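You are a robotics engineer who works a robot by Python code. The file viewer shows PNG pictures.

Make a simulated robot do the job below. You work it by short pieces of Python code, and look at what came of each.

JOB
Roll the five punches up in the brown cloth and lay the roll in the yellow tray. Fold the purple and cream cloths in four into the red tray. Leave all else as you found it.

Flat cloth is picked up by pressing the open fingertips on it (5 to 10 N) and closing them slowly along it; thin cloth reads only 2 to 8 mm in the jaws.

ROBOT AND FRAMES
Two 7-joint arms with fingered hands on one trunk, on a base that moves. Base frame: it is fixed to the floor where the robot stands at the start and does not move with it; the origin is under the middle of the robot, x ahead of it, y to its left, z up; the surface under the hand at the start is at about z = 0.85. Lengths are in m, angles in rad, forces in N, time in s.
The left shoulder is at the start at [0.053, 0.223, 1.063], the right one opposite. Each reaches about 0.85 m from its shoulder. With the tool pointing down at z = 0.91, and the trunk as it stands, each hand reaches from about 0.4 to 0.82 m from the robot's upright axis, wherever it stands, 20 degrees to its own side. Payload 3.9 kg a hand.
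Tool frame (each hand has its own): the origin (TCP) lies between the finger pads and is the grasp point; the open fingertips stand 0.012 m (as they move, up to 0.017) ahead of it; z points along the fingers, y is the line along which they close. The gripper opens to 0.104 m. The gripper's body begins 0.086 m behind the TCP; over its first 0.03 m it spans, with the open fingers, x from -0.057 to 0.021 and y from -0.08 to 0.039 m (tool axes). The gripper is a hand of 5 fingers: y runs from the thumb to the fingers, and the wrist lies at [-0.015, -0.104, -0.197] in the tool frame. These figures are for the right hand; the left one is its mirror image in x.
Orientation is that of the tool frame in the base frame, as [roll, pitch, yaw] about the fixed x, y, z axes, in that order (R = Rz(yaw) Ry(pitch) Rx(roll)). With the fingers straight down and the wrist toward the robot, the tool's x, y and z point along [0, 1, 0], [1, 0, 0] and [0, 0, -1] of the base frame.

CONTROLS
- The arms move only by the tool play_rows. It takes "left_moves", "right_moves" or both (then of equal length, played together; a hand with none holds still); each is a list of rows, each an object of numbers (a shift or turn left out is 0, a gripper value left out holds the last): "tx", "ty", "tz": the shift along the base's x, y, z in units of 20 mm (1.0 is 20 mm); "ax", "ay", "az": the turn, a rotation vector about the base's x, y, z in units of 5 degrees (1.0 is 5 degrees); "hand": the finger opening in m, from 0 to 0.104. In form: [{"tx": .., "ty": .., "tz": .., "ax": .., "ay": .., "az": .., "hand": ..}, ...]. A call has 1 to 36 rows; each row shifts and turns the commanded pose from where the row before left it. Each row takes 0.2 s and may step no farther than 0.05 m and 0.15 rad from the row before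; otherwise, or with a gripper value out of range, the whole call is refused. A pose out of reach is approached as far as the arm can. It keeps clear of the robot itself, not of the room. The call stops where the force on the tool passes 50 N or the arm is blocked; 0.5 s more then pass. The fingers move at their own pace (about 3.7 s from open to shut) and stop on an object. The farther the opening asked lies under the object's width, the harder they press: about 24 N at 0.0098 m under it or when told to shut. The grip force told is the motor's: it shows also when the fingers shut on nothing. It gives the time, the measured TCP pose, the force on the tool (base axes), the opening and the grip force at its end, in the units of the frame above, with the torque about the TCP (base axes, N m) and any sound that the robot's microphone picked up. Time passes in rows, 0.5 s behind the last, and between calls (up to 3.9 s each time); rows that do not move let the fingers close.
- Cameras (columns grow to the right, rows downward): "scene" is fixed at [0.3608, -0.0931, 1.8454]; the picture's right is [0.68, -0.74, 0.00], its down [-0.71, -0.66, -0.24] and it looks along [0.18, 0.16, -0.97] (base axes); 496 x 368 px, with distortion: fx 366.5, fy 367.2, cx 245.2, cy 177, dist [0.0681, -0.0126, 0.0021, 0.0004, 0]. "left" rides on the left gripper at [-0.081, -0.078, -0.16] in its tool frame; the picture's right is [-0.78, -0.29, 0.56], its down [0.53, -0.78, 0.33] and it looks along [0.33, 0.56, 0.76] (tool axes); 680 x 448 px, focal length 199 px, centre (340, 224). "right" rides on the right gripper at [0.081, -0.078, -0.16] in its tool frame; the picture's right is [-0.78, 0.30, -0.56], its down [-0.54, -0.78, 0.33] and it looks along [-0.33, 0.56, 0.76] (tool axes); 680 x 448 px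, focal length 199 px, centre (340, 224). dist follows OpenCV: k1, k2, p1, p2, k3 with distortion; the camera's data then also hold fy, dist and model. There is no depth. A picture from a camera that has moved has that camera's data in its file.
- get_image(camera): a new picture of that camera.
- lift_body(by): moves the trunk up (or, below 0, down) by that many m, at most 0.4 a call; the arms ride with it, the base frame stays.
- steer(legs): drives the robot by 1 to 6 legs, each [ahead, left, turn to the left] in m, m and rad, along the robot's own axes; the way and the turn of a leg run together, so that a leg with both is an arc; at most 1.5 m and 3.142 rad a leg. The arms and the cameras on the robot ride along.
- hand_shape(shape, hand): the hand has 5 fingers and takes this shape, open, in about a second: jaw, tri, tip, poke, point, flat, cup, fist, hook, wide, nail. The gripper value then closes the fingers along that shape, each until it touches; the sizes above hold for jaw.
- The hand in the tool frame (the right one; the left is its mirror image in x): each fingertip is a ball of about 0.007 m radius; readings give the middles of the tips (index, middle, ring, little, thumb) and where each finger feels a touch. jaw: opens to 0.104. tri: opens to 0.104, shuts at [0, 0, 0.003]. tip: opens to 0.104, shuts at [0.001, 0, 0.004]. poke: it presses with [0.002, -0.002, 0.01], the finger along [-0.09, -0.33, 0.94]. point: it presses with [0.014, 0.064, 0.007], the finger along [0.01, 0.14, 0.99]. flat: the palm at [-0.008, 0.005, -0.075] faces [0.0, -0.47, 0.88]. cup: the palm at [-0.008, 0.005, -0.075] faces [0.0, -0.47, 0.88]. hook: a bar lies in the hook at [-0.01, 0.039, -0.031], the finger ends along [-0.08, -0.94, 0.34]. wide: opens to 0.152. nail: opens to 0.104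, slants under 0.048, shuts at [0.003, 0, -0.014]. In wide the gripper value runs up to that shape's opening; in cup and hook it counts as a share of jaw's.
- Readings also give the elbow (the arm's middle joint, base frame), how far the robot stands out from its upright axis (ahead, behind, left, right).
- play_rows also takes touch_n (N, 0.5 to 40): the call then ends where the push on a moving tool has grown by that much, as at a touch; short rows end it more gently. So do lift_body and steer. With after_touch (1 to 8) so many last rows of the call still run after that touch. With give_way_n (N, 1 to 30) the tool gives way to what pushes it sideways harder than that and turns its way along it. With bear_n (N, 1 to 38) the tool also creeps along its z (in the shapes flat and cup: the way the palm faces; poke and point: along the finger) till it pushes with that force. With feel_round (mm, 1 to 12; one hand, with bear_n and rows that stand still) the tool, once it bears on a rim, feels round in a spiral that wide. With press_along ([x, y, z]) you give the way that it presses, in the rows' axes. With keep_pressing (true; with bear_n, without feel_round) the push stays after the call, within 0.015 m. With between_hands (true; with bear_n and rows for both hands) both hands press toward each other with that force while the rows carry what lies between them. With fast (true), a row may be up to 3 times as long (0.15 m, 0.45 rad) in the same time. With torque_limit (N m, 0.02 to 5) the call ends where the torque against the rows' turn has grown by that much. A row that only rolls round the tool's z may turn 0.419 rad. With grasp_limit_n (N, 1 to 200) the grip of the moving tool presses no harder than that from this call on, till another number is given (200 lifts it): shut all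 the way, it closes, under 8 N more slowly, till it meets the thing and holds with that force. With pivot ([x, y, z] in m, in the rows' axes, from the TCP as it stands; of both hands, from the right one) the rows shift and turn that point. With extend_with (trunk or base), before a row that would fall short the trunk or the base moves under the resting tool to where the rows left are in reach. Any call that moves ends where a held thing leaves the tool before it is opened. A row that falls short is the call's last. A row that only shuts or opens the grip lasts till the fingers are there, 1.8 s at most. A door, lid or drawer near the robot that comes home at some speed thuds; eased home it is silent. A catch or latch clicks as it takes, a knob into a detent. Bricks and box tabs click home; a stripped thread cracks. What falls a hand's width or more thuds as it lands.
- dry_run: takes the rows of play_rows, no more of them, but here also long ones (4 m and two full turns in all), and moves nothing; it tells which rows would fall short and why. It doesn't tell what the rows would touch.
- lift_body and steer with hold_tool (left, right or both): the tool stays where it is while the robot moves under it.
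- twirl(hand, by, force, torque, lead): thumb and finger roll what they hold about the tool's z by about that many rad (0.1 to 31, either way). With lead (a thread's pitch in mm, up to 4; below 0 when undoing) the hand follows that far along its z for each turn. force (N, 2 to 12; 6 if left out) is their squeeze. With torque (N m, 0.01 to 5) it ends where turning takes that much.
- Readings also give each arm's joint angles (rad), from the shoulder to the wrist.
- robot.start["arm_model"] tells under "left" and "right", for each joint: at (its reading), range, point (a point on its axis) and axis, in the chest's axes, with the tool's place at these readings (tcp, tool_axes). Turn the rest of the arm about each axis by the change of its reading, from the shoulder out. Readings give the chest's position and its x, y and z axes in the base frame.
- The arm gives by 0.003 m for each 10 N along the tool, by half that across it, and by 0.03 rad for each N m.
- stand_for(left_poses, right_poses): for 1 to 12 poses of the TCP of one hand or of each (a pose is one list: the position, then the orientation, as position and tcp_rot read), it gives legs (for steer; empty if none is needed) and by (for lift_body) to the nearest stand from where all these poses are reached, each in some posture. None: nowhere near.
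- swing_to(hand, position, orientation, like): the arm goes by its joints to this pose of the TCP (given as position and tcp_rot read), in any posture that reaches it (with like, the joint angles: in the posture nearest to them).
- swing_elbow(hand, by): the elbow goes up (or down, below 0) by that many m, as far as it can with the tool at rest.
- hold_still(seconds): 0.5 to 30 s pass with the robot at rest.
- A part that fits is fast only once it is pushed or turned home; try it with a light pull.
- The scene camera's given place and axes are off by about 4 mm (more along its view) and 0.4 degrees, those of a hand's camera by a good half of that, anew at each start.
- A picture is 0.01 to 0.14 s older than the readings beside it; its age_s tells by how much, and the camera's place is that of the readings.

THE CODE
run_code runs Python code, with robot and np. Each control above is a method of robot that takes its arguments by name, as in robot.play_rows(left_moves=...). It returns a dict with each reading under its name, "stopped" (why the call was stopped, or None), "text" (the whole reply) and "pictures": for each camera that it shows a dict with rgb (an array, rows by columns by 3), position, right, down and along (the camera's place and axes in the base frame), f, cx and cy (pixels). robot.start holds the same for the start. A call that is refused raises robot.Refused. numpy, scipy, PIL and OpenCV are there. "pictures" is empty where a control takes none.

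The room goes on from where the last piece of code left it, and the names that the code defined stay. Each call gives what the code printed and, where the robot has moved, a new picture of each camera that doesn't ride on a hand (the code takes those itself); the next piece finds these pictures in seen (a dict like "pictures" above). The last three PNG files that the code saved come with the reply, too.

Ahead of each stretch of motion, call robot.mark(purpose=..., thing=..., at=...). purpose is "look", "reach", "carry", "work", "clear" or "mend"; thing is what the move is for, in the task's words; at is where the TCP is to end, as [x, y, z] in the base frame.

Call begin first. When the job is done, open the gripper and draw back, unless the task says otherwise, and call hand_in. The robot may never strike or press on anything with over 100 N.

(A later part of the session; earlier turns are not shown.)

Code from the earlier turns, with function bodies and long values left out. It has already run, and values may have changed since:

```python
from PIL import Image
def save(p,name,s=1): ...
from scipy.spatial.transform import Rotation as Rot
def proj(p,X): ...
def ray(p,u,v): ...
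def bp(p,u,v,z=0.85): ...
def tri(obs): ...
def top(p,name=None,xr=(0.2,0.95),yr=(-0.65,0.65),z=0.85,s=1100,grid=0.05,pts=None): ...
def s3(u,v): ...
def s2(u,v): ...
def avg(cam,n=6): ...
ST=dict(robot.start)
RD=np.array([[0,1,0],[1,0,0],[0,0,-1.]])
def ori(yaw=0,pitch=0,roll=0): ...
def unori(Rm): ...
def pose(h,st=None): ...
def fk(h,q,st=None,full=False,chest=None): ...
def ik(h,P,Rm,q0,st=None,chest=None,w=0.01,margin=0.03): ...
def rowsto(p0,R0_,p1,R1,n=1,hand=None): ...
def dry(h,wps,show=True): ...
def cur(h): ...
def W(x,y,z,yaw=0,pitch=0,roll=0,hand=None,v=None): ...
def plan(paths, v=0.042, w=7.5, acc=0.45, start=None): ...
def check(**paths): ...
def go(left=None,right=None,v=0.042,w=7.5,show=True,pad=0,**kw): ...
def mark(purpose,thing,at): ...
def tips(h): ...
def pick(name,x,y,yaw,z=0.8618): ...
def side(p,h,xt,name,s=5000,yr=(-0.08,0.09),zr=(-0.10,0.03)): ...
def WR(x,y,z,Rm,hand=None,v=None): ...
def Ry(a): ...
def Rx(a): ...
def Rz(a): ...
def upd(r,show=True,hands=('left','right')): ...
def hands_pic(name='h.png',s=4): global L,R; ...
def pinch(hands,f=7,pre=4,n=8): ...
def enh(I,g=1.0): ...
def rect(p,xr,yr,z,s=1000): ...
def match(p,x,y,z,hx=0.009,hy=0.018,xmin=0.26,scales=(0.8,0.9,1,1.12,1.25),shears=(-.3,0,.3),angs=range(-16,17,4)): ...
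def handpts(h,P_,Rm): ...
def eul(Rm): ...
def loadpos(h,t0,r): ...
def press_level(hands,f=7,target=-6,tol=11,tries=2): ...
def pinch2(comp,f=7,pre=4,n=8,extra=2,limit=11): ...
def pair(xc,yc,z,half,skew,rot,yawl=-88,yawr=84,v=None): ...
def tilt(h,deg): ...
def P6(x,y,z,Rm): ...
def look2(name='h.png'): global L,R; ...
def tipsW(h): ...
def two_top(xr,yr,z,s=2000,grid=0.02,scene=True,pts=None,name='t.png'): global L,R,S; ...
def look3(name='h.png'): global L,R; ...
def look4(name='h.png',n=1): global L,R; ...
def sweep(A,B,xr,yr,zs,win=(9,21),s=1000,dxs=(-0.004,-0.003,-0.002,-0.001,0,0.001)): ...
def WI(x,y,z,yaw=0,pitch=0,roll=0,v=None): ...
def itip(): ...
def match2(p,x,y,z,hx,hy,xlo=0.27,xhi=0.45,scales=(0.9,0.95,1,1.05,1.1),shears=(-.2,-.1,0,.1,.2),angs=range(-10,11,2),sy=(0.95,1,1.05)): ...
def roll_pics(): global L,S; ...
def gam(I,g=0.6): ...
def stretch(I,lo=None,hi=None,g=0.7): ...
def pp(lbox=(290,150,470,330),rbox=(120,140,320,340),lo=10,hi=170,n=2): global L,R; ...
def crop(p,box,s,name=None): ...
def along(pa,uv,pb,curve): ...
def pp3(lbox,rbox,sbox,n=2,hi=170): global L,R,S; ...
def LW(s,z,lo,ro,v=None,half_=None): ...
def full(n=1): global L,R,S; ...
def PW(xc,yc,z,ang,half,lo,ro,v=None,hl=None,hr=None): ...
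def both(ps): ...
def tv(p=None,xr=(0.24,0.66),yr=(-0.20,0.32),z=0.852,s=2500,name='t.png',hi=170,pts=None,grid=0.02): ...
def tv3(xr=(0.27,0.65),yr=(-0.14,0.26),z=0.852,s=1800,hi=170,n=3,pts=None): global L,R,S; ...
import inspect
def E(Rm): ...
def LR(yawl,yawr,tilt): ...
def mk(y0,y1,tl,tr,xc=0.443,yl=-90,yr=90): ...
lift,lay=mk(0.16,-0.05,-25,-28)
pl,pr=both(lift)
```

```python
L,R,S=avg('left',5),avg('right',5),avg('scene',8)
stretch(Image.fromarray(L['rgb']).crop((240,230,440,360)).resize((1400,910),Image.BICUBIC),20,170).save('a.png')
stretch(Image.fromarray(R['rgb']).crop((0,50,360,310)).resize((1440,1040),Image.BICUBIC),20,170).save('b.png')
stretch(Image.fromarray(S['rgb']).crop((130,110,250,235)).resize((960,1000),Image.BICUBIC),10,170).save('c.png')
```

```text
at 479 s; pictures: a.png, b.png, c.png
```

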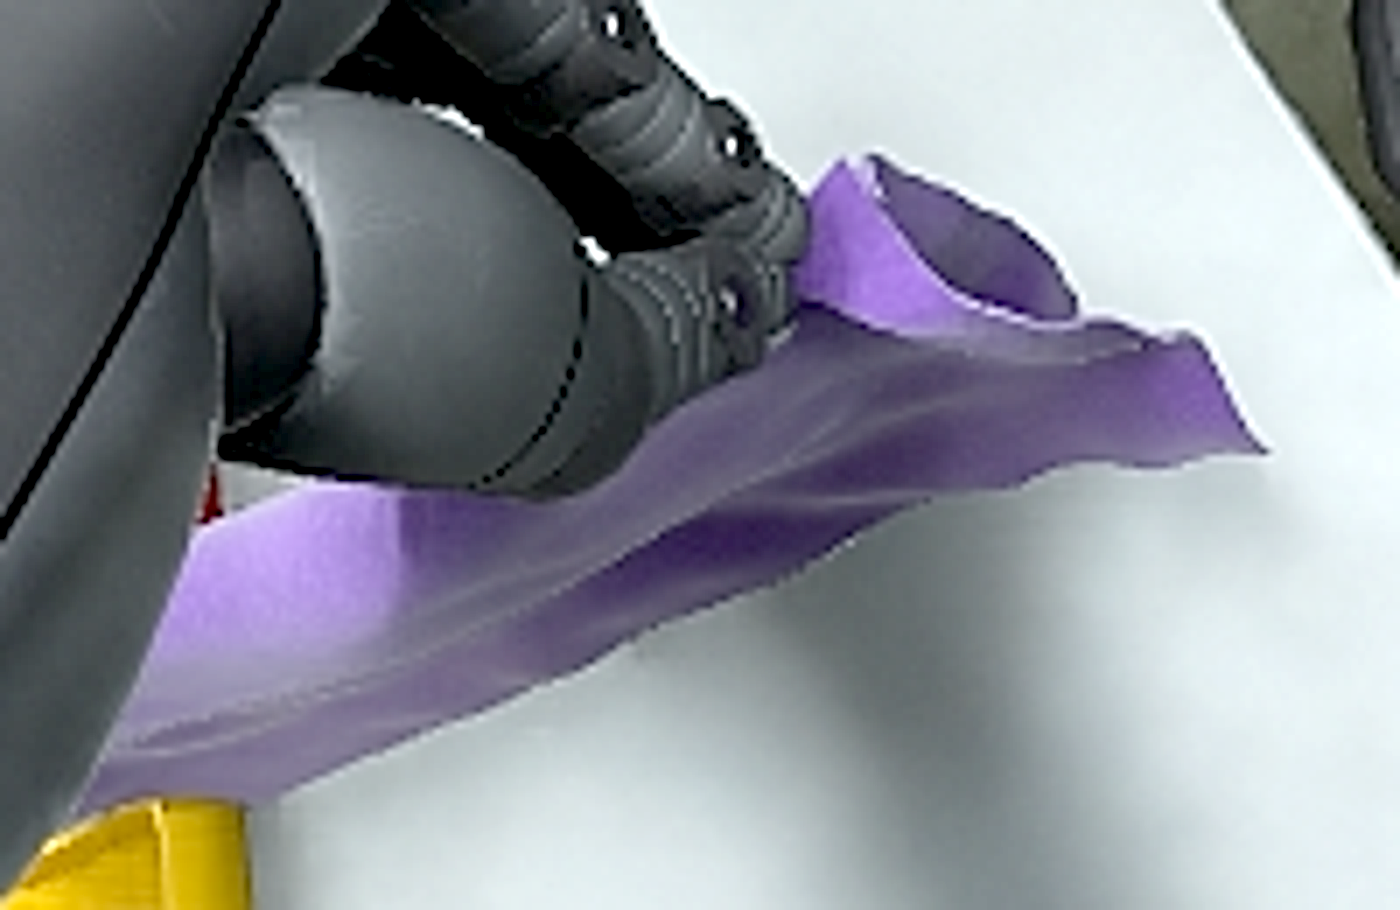

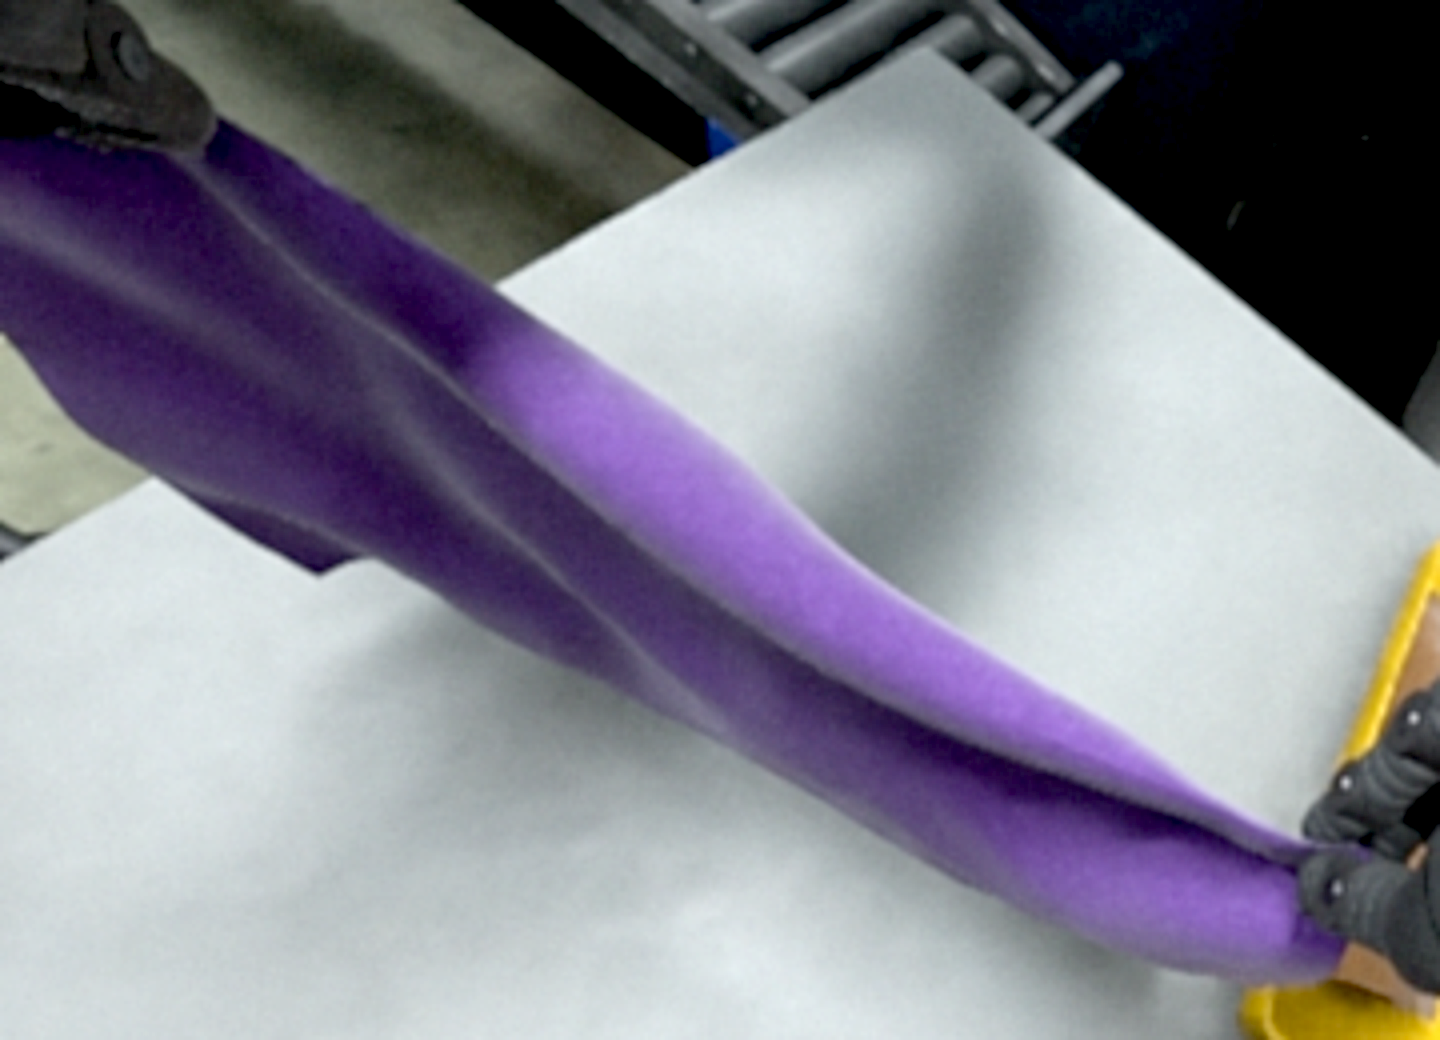

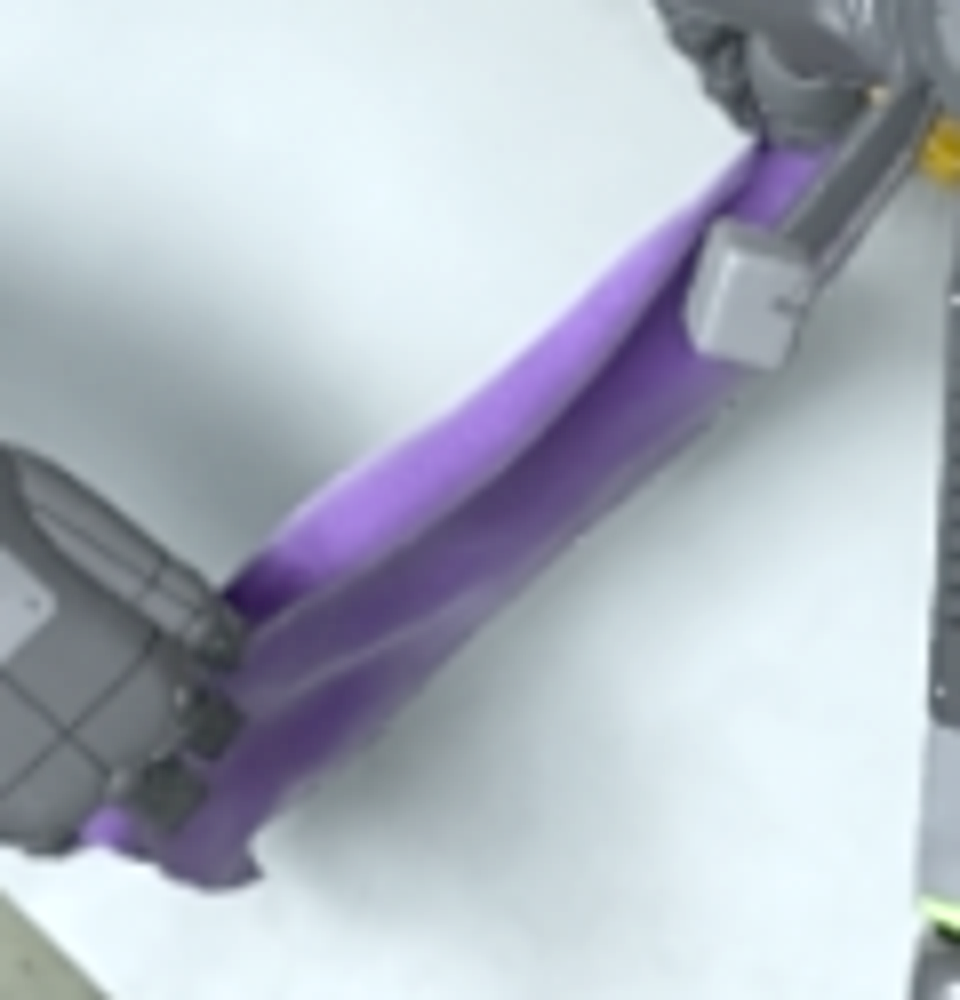

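```python
def o_(f,tl=-25,tr=-28): return E(Rx(-tl*f)@ori(-90)),E(Rx(-tr*f)@ori(90))
pl,pr=both([PW(0.443,0.150,1.025,180,0.1362,*o_(0.08),v=0.012)])
mark('work','purple cloth',[0.307,-0.05,0.873])
r=go(pl,pr,pad=1)
full(2)
```

```text
t=481.3 left [0.3065 0.15   1.0253] [-90.    1.9   0.2] F [0.2, 0.2, -0.1] gap 0.0 grip 10.5 []
 t=481.3 right [0.5782 0.15   1.0248] [90.3 -2.4  0.1] F [-0.1, 0.4, -0.1] gap 0.0 grip 11.0 []
at 484 s; pictures: scene, r.png, l.png, s.png
```

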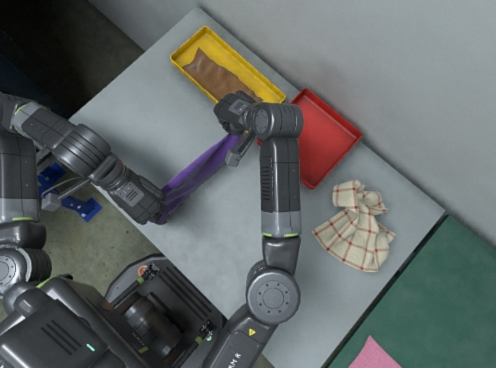

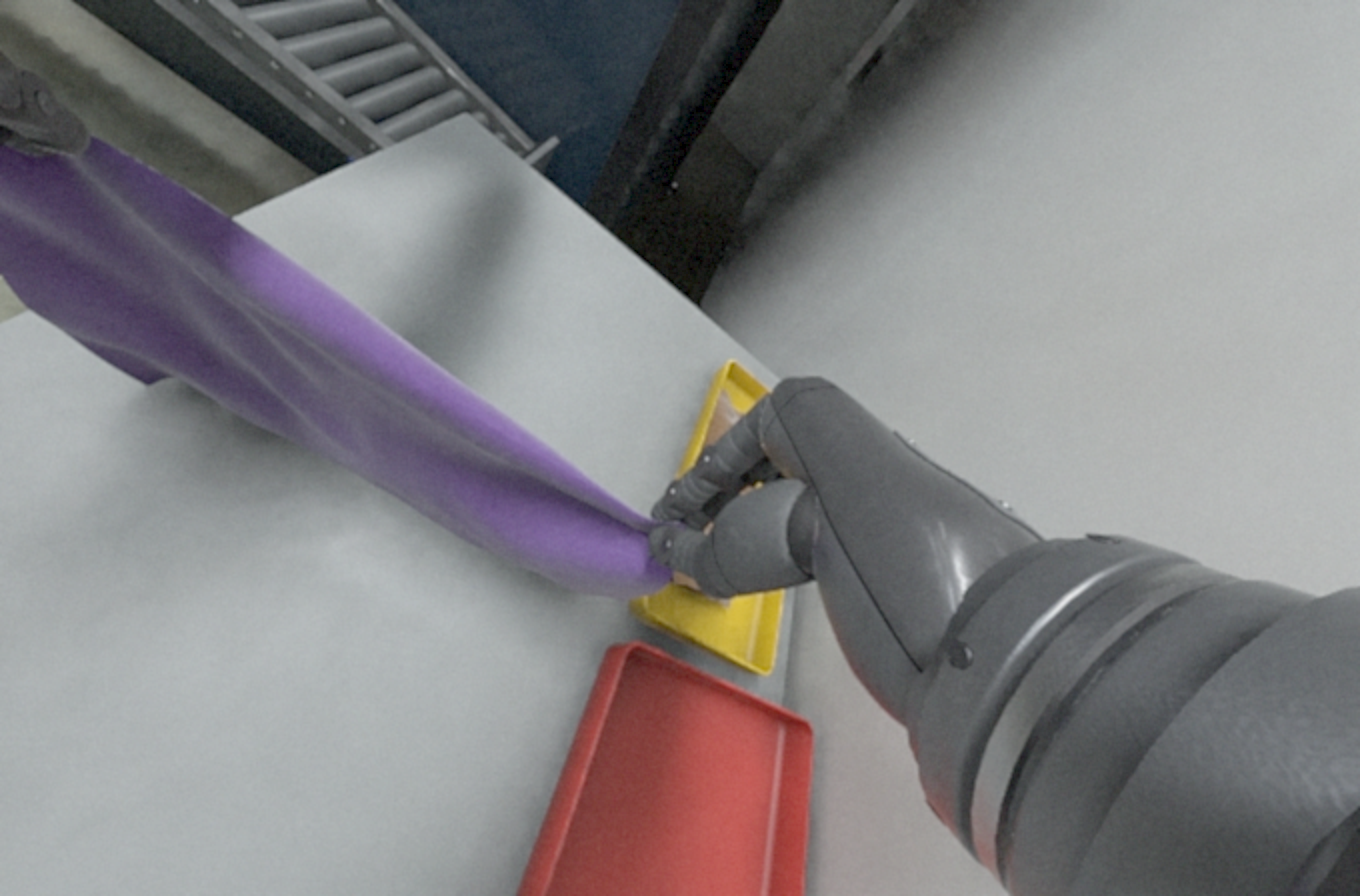

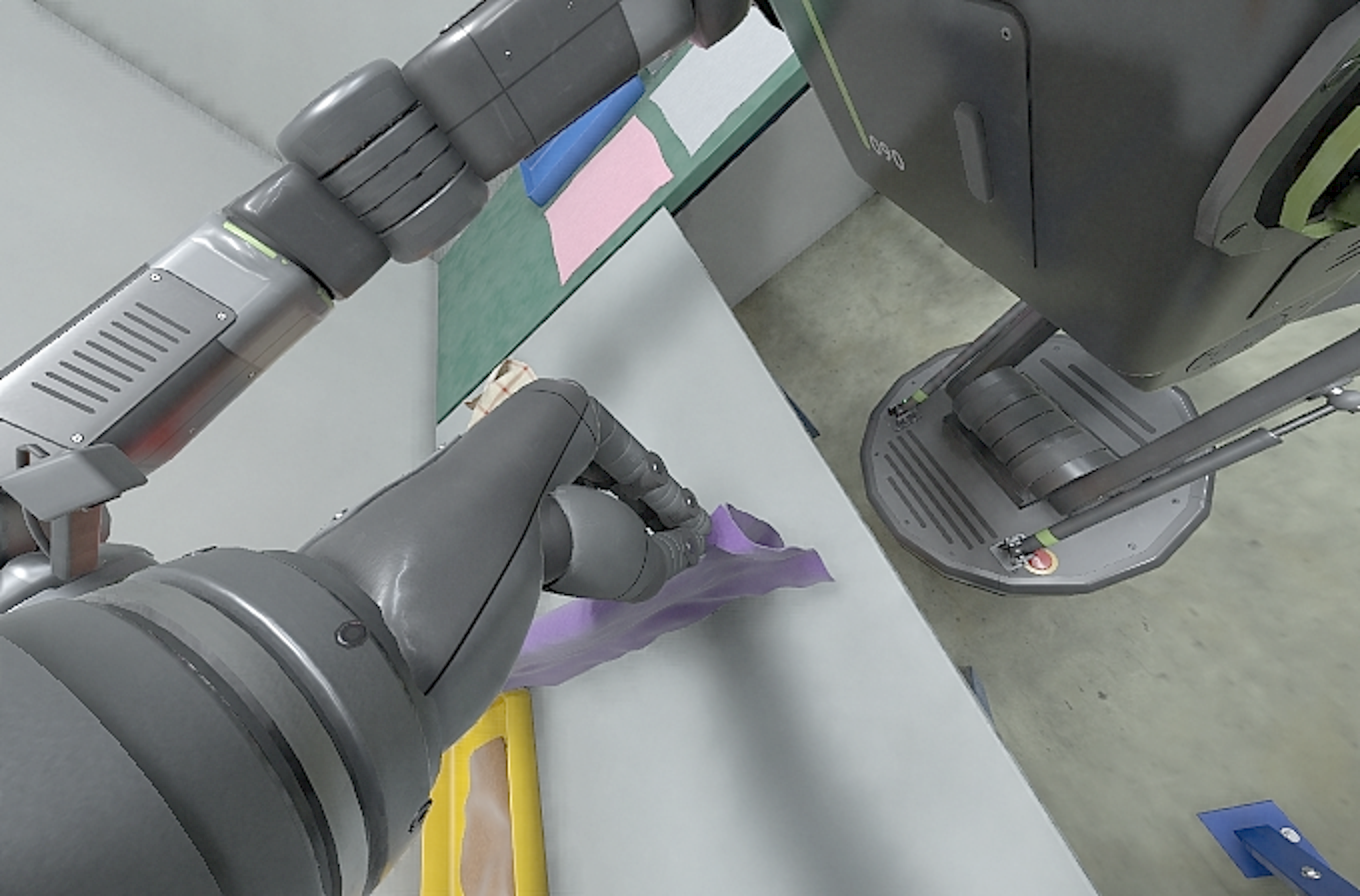

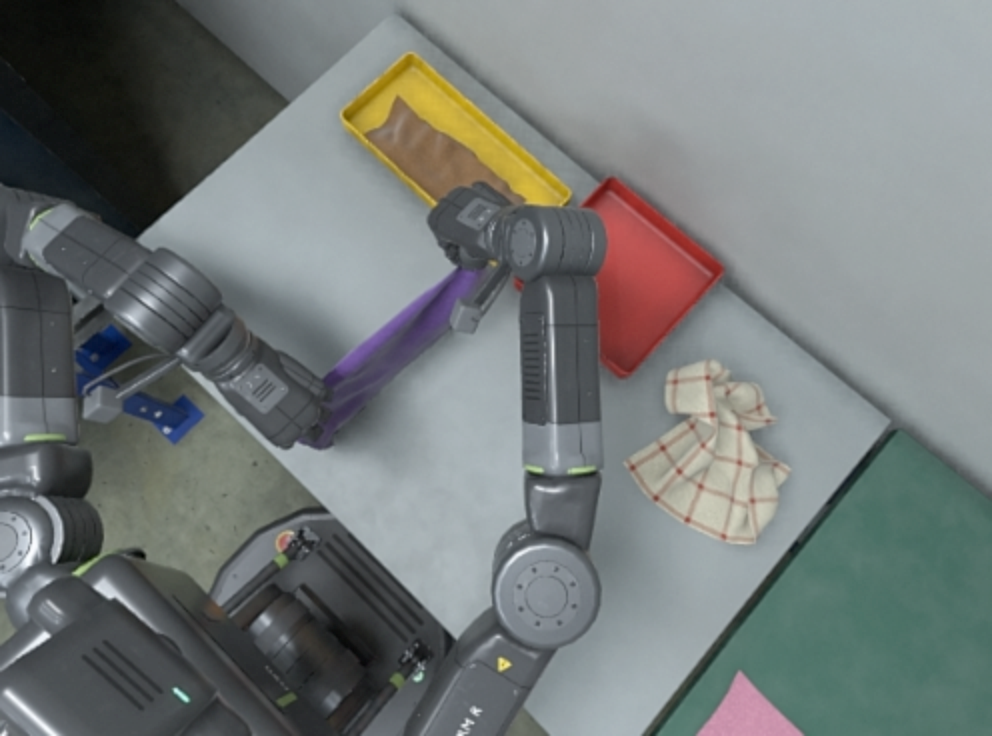

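```python
lay=[PW(0.443,0.125,0.995,180,0.1372,*o_(0.2),v=0.018),PW(0.443,0.035,0.915,180,0.1372,*o_(0.65),v=0.018),PW(0.443,-0.025,0.882,180,0.1372,*o_(0.92),v=0.016),PW(0.443,-0.055,0.874,180,0.1372,*o_(1),v=0.012)]
pl,pr=both(lay)
if check(left=pl,right=pr):
    r=go(pl,pr,pad=1)
    tv3((0.26,0.64),(-0.14,0.20),z=0.853,s=2200,n=3)
    full(1)
    Image.open('t.png').save('t2.png')
```

```text
17 rows: every row is in reach
 t=493.3 left [ 0.3063 -0.0558  0.874 ] [-89.7  25.1   0.1] F [0.5, -0.2, -0.2] gap 0.0 grip 10.6 []
 t=493.3 right [ 0.581  -0.055   0.8747] [ 89.8 -27.9   0. ] F [-0.5, 0.5, 0.0] gap 0.0 grip 10.7 []
at 494 s; pictures: scene, l.png, s.png, t2.png
```

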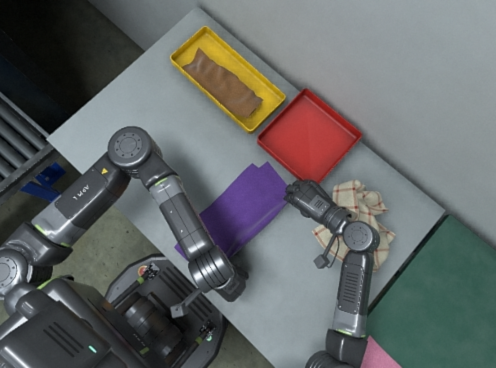

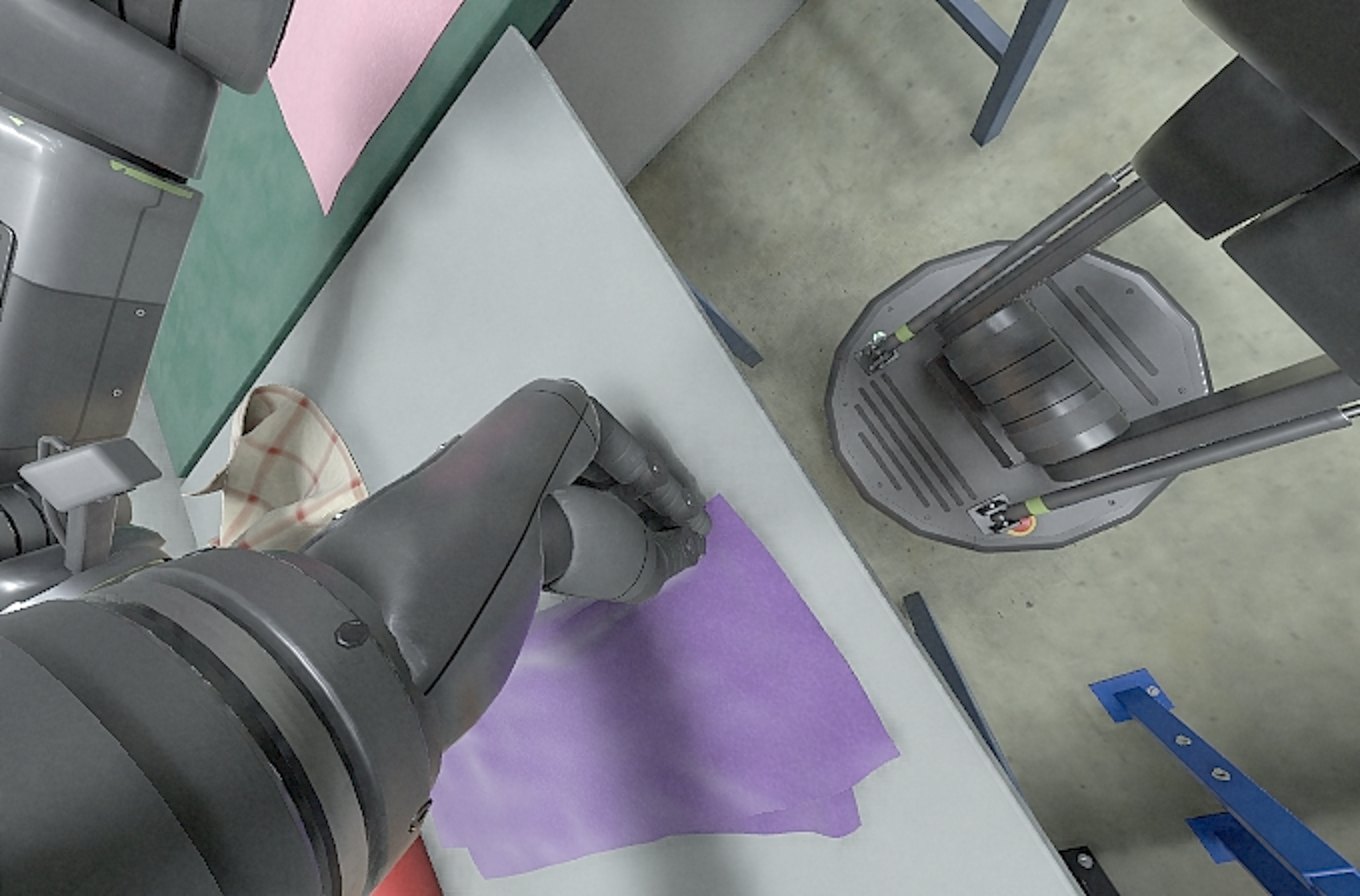

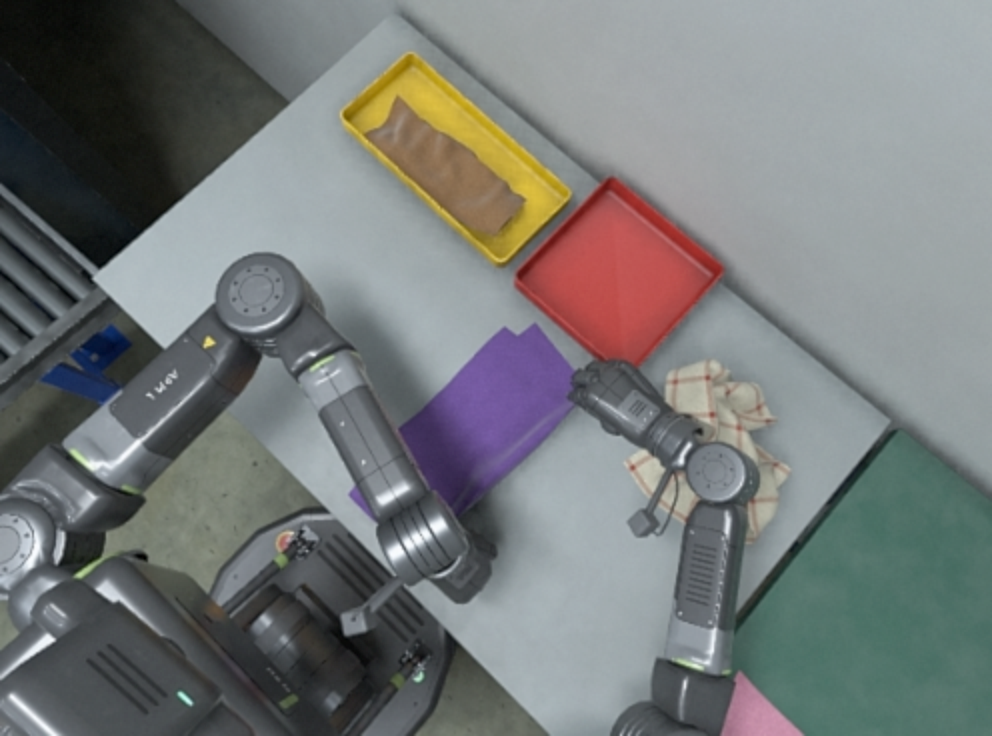

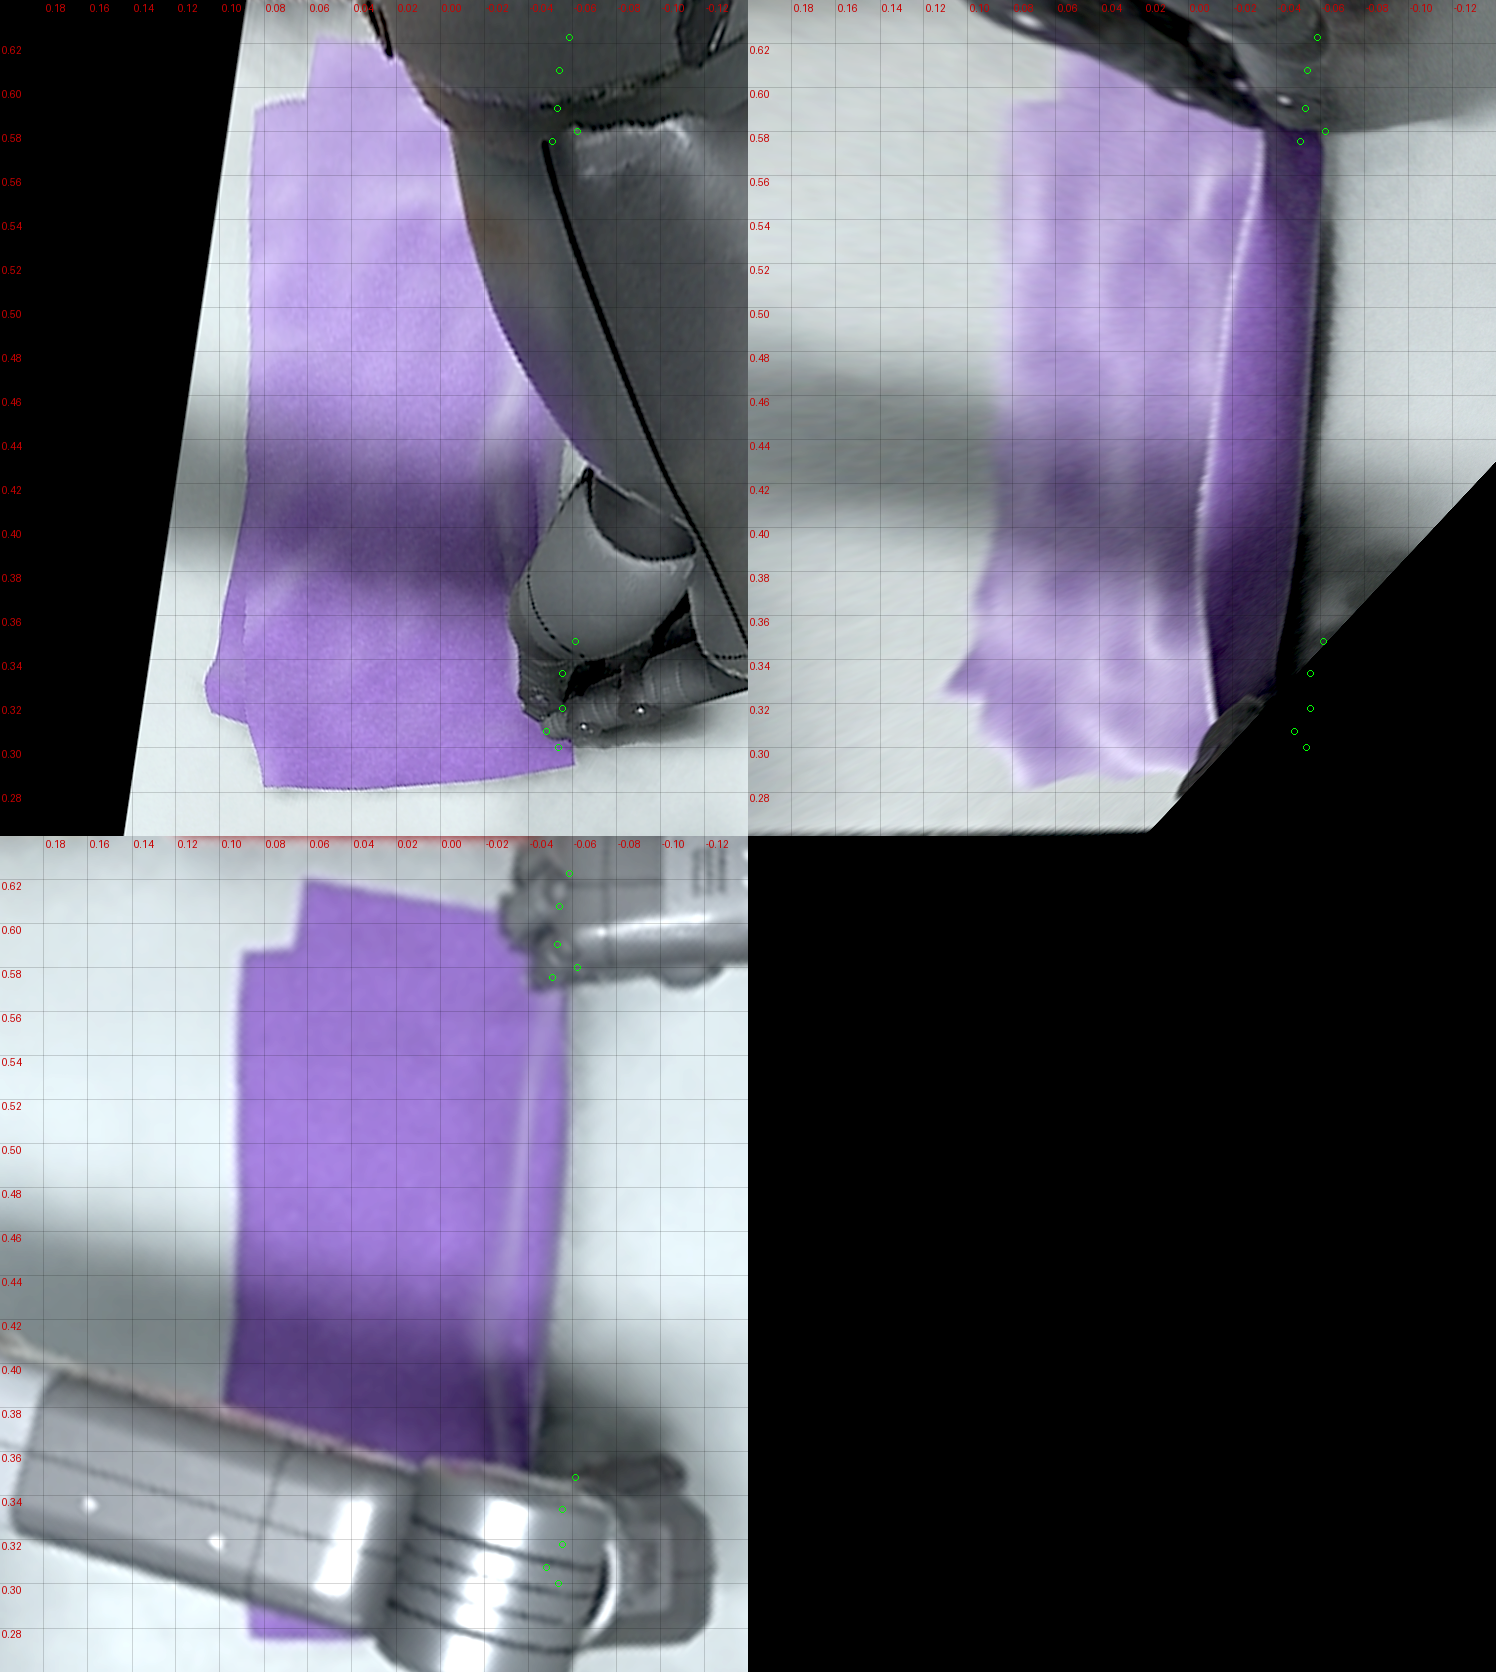

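```python
mark('clear','purple cloth',[0.306,-0.075,0.905])
pl,pr=both([PW(0.443,-0.056,0.874,180,0.1362,*o_(1),hl=0.028,hr=0.028)])
r=robot.play_rows(left_moves=[dict(hand=0.028,tx=0.05)]+[{}]*4,right_moves=[dict(hand=0.028,tx=-0.05)]+[{}]*4); upd(r)
pl,pr=both([PW(0.443,-0.066,0.895,180,0.1362,*o_(0.9),v=0.012),PW(0.443,-0.062,0.915,180,0.1362,*o_(0.6),v=0.02)])
r=go(pl,pr)
full(2)
```

```text
t=495.2 left [ 0.3071 -0.0554  0.8739] [-89.7  25.2   0.1] F [-0.1, -0.1, 0.0] gap 0.0262 grip 0.1 []
 t=495.2 right [ 0.5798 -0.0552  0.874 ] [ 89.7 -27.9   0. ] F [0.0, 0.3, -0.2] gap 0.0279 grip 0.0 []
 t=496.6 left [ 0.3068 -0.0627  0.9153] [-89.8  15.3  -0. ] F [-0.2, -0.2, -0.3] gap 0.0265 grip 0.2 []
 t=496.6 right [ 0.5796 -0.0622  0.9155] [ 90.  -16.9  -0.2] F [0.2, 0.4, -0.3] gap 0.0279 grip 0.1 []
at 497 s; pictures: scene, r.png, l.png, s.png
```

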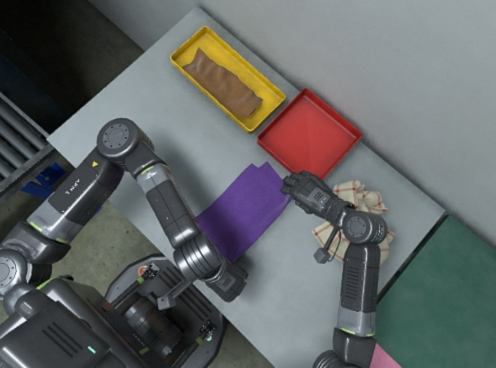

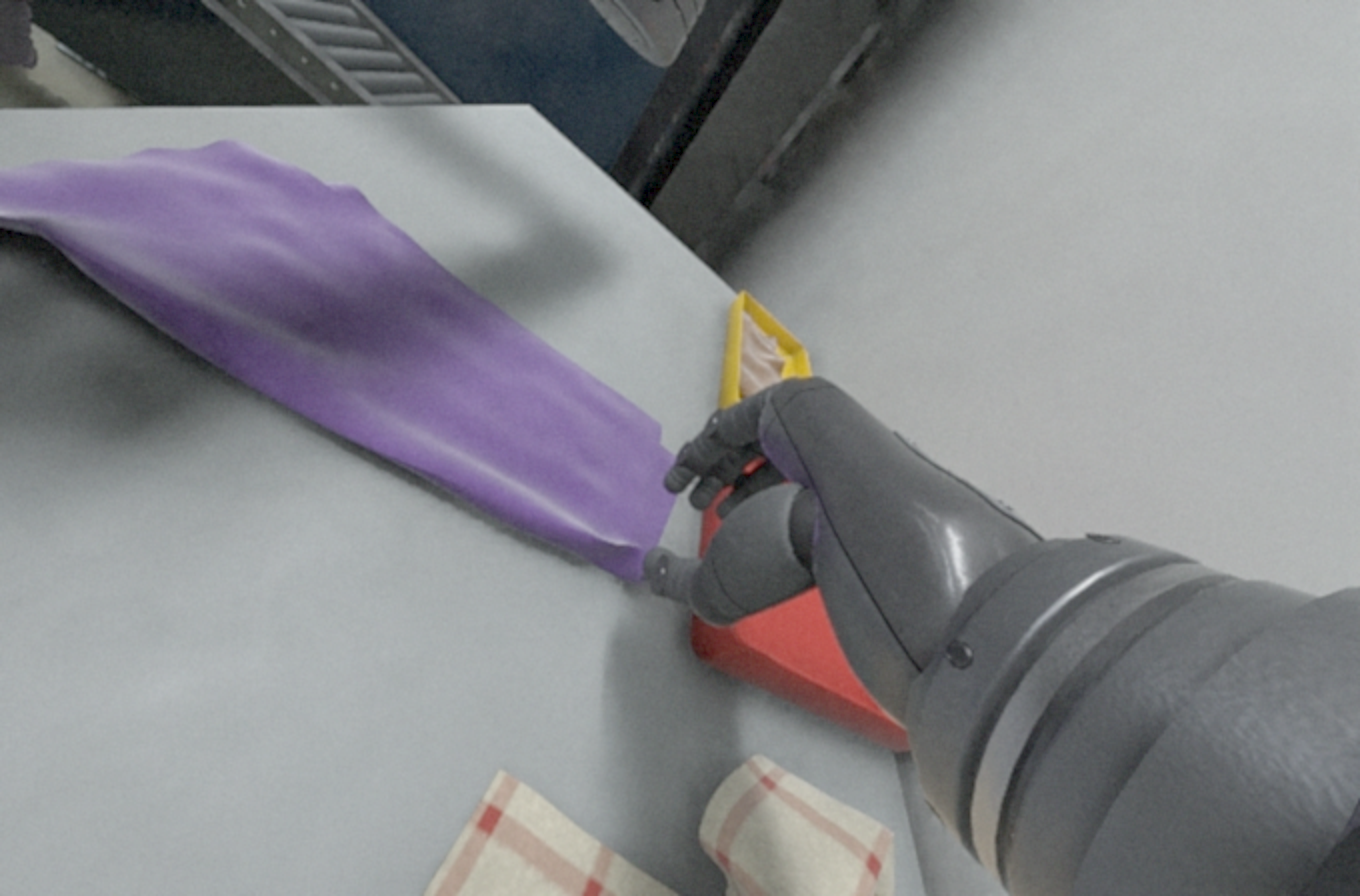

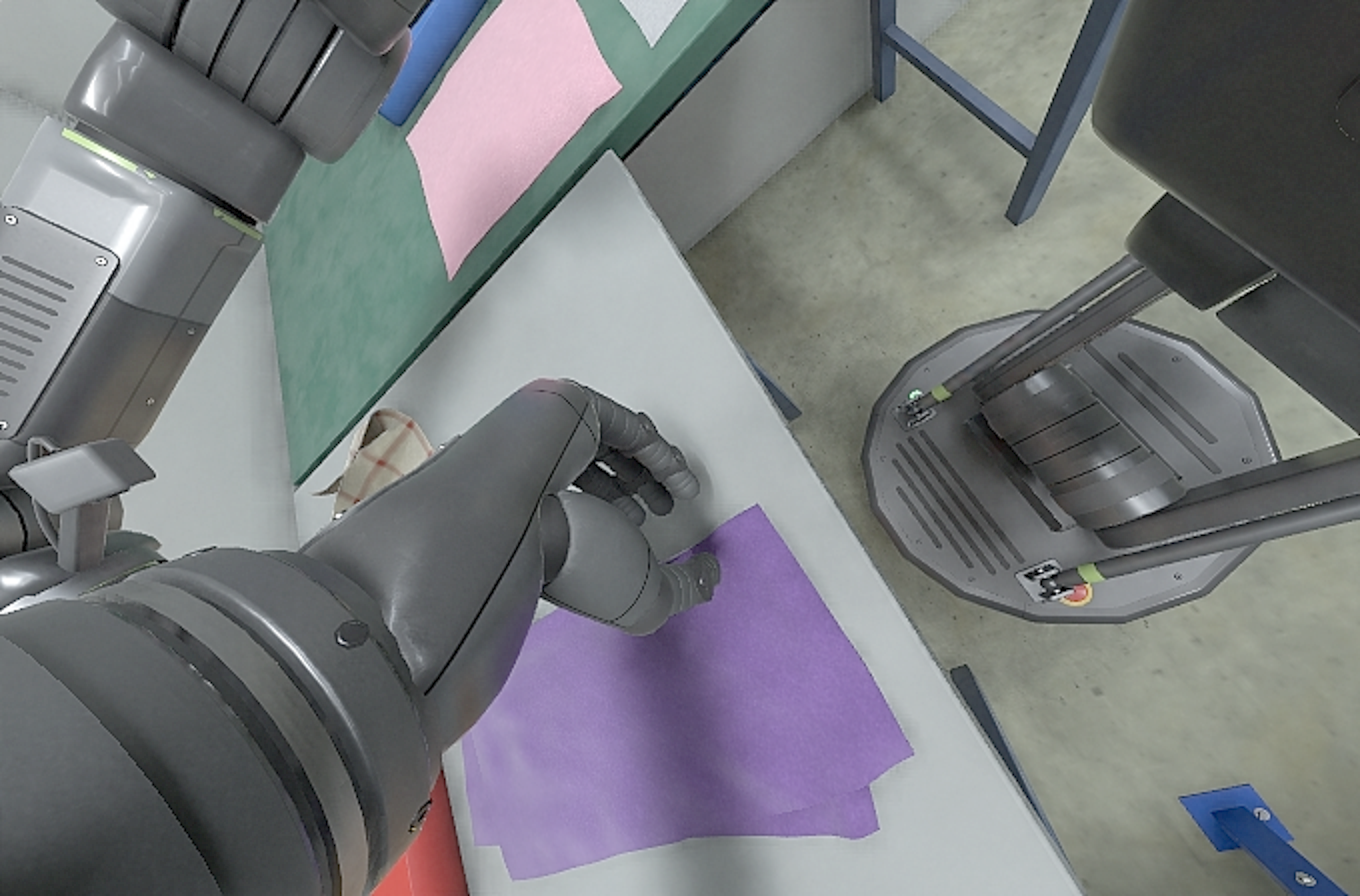

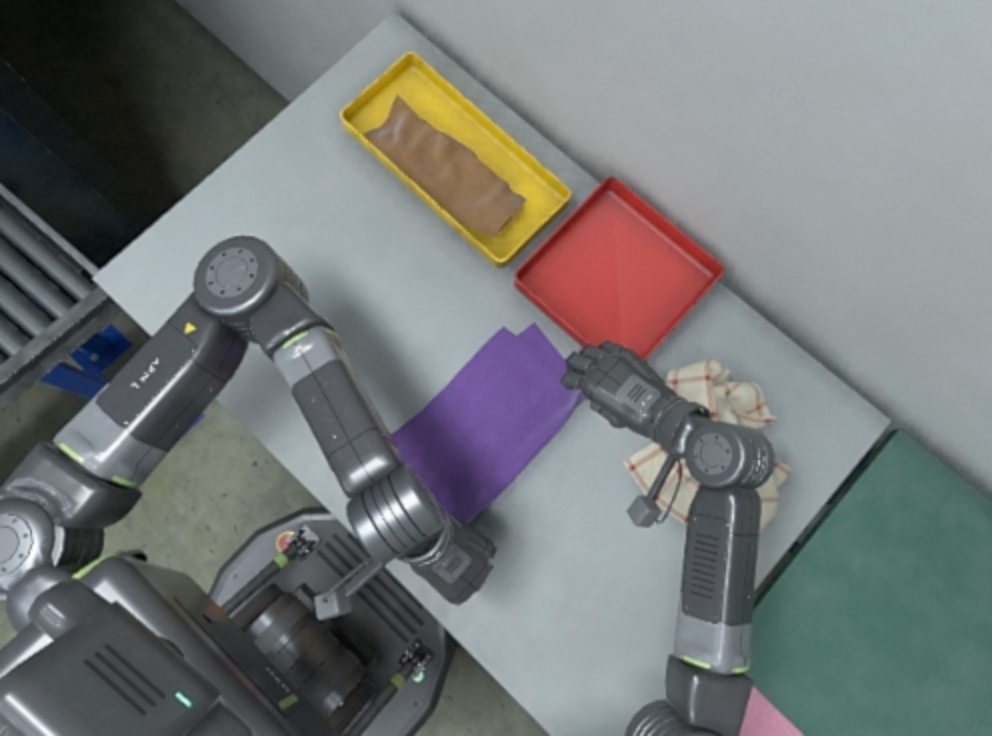

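```python
print(ST['right_fingertips'])
def at_tip(h,k,pt,o,ft=None):
    t=np.array((ft or ST[h+'_fingertips'])[k]); return np.array(pt)-ori(*o)@t
o1=(90,10,0)
P1=at_tip('right',0,(0.532,0.080,0.872),o1); print(P1)
pr=[W(0.56,-0.01,0.915,90,-3,0),W(P1[0],P1[1],0.895,*o1),W(*P1,*o1,v=0.015)]
pl=[W(0.32,0.02,0.93,-80,5,0),W(0.37,0.11,0.935,-55,0,0,hand=0.038),W(0.385,0.135,0.935,-48,0,0)]
if check(left=pl,right=pr):
    mark('reach','purple cloth',P1)
    r=go(pl,pr)
    tv3((0.26,0.66),(-0.12,0.16),z=0.852,s=2400,n=3)
```

```text
[[0.0067, 0.0212, 0.0039], [-0.0112, 0.0213, 0.0044], [-0.0274, 0.0214, 0.0015], [-0.0416, 0.0223, -0.0119], [0.0006, -0.0216, 0.0032]]
[0.5387     0.0597993  0.87952209]
10 rows: every row is in reach
 t=499.8 left [0.3848 0.1353 0.9348] [-48.1  -0.2  -0.4] F [-0.3, 0.1, -0.1] gap 0.0359 grip 0.1 []
 t=499.8 right [0.5378 0.06   0.8792] [89.9  9.9  0. ] F [0.2, 0.4, -0.1] gap 0.0279 grip 0.0 []
at 500 s; pictures: scene, t.png
```

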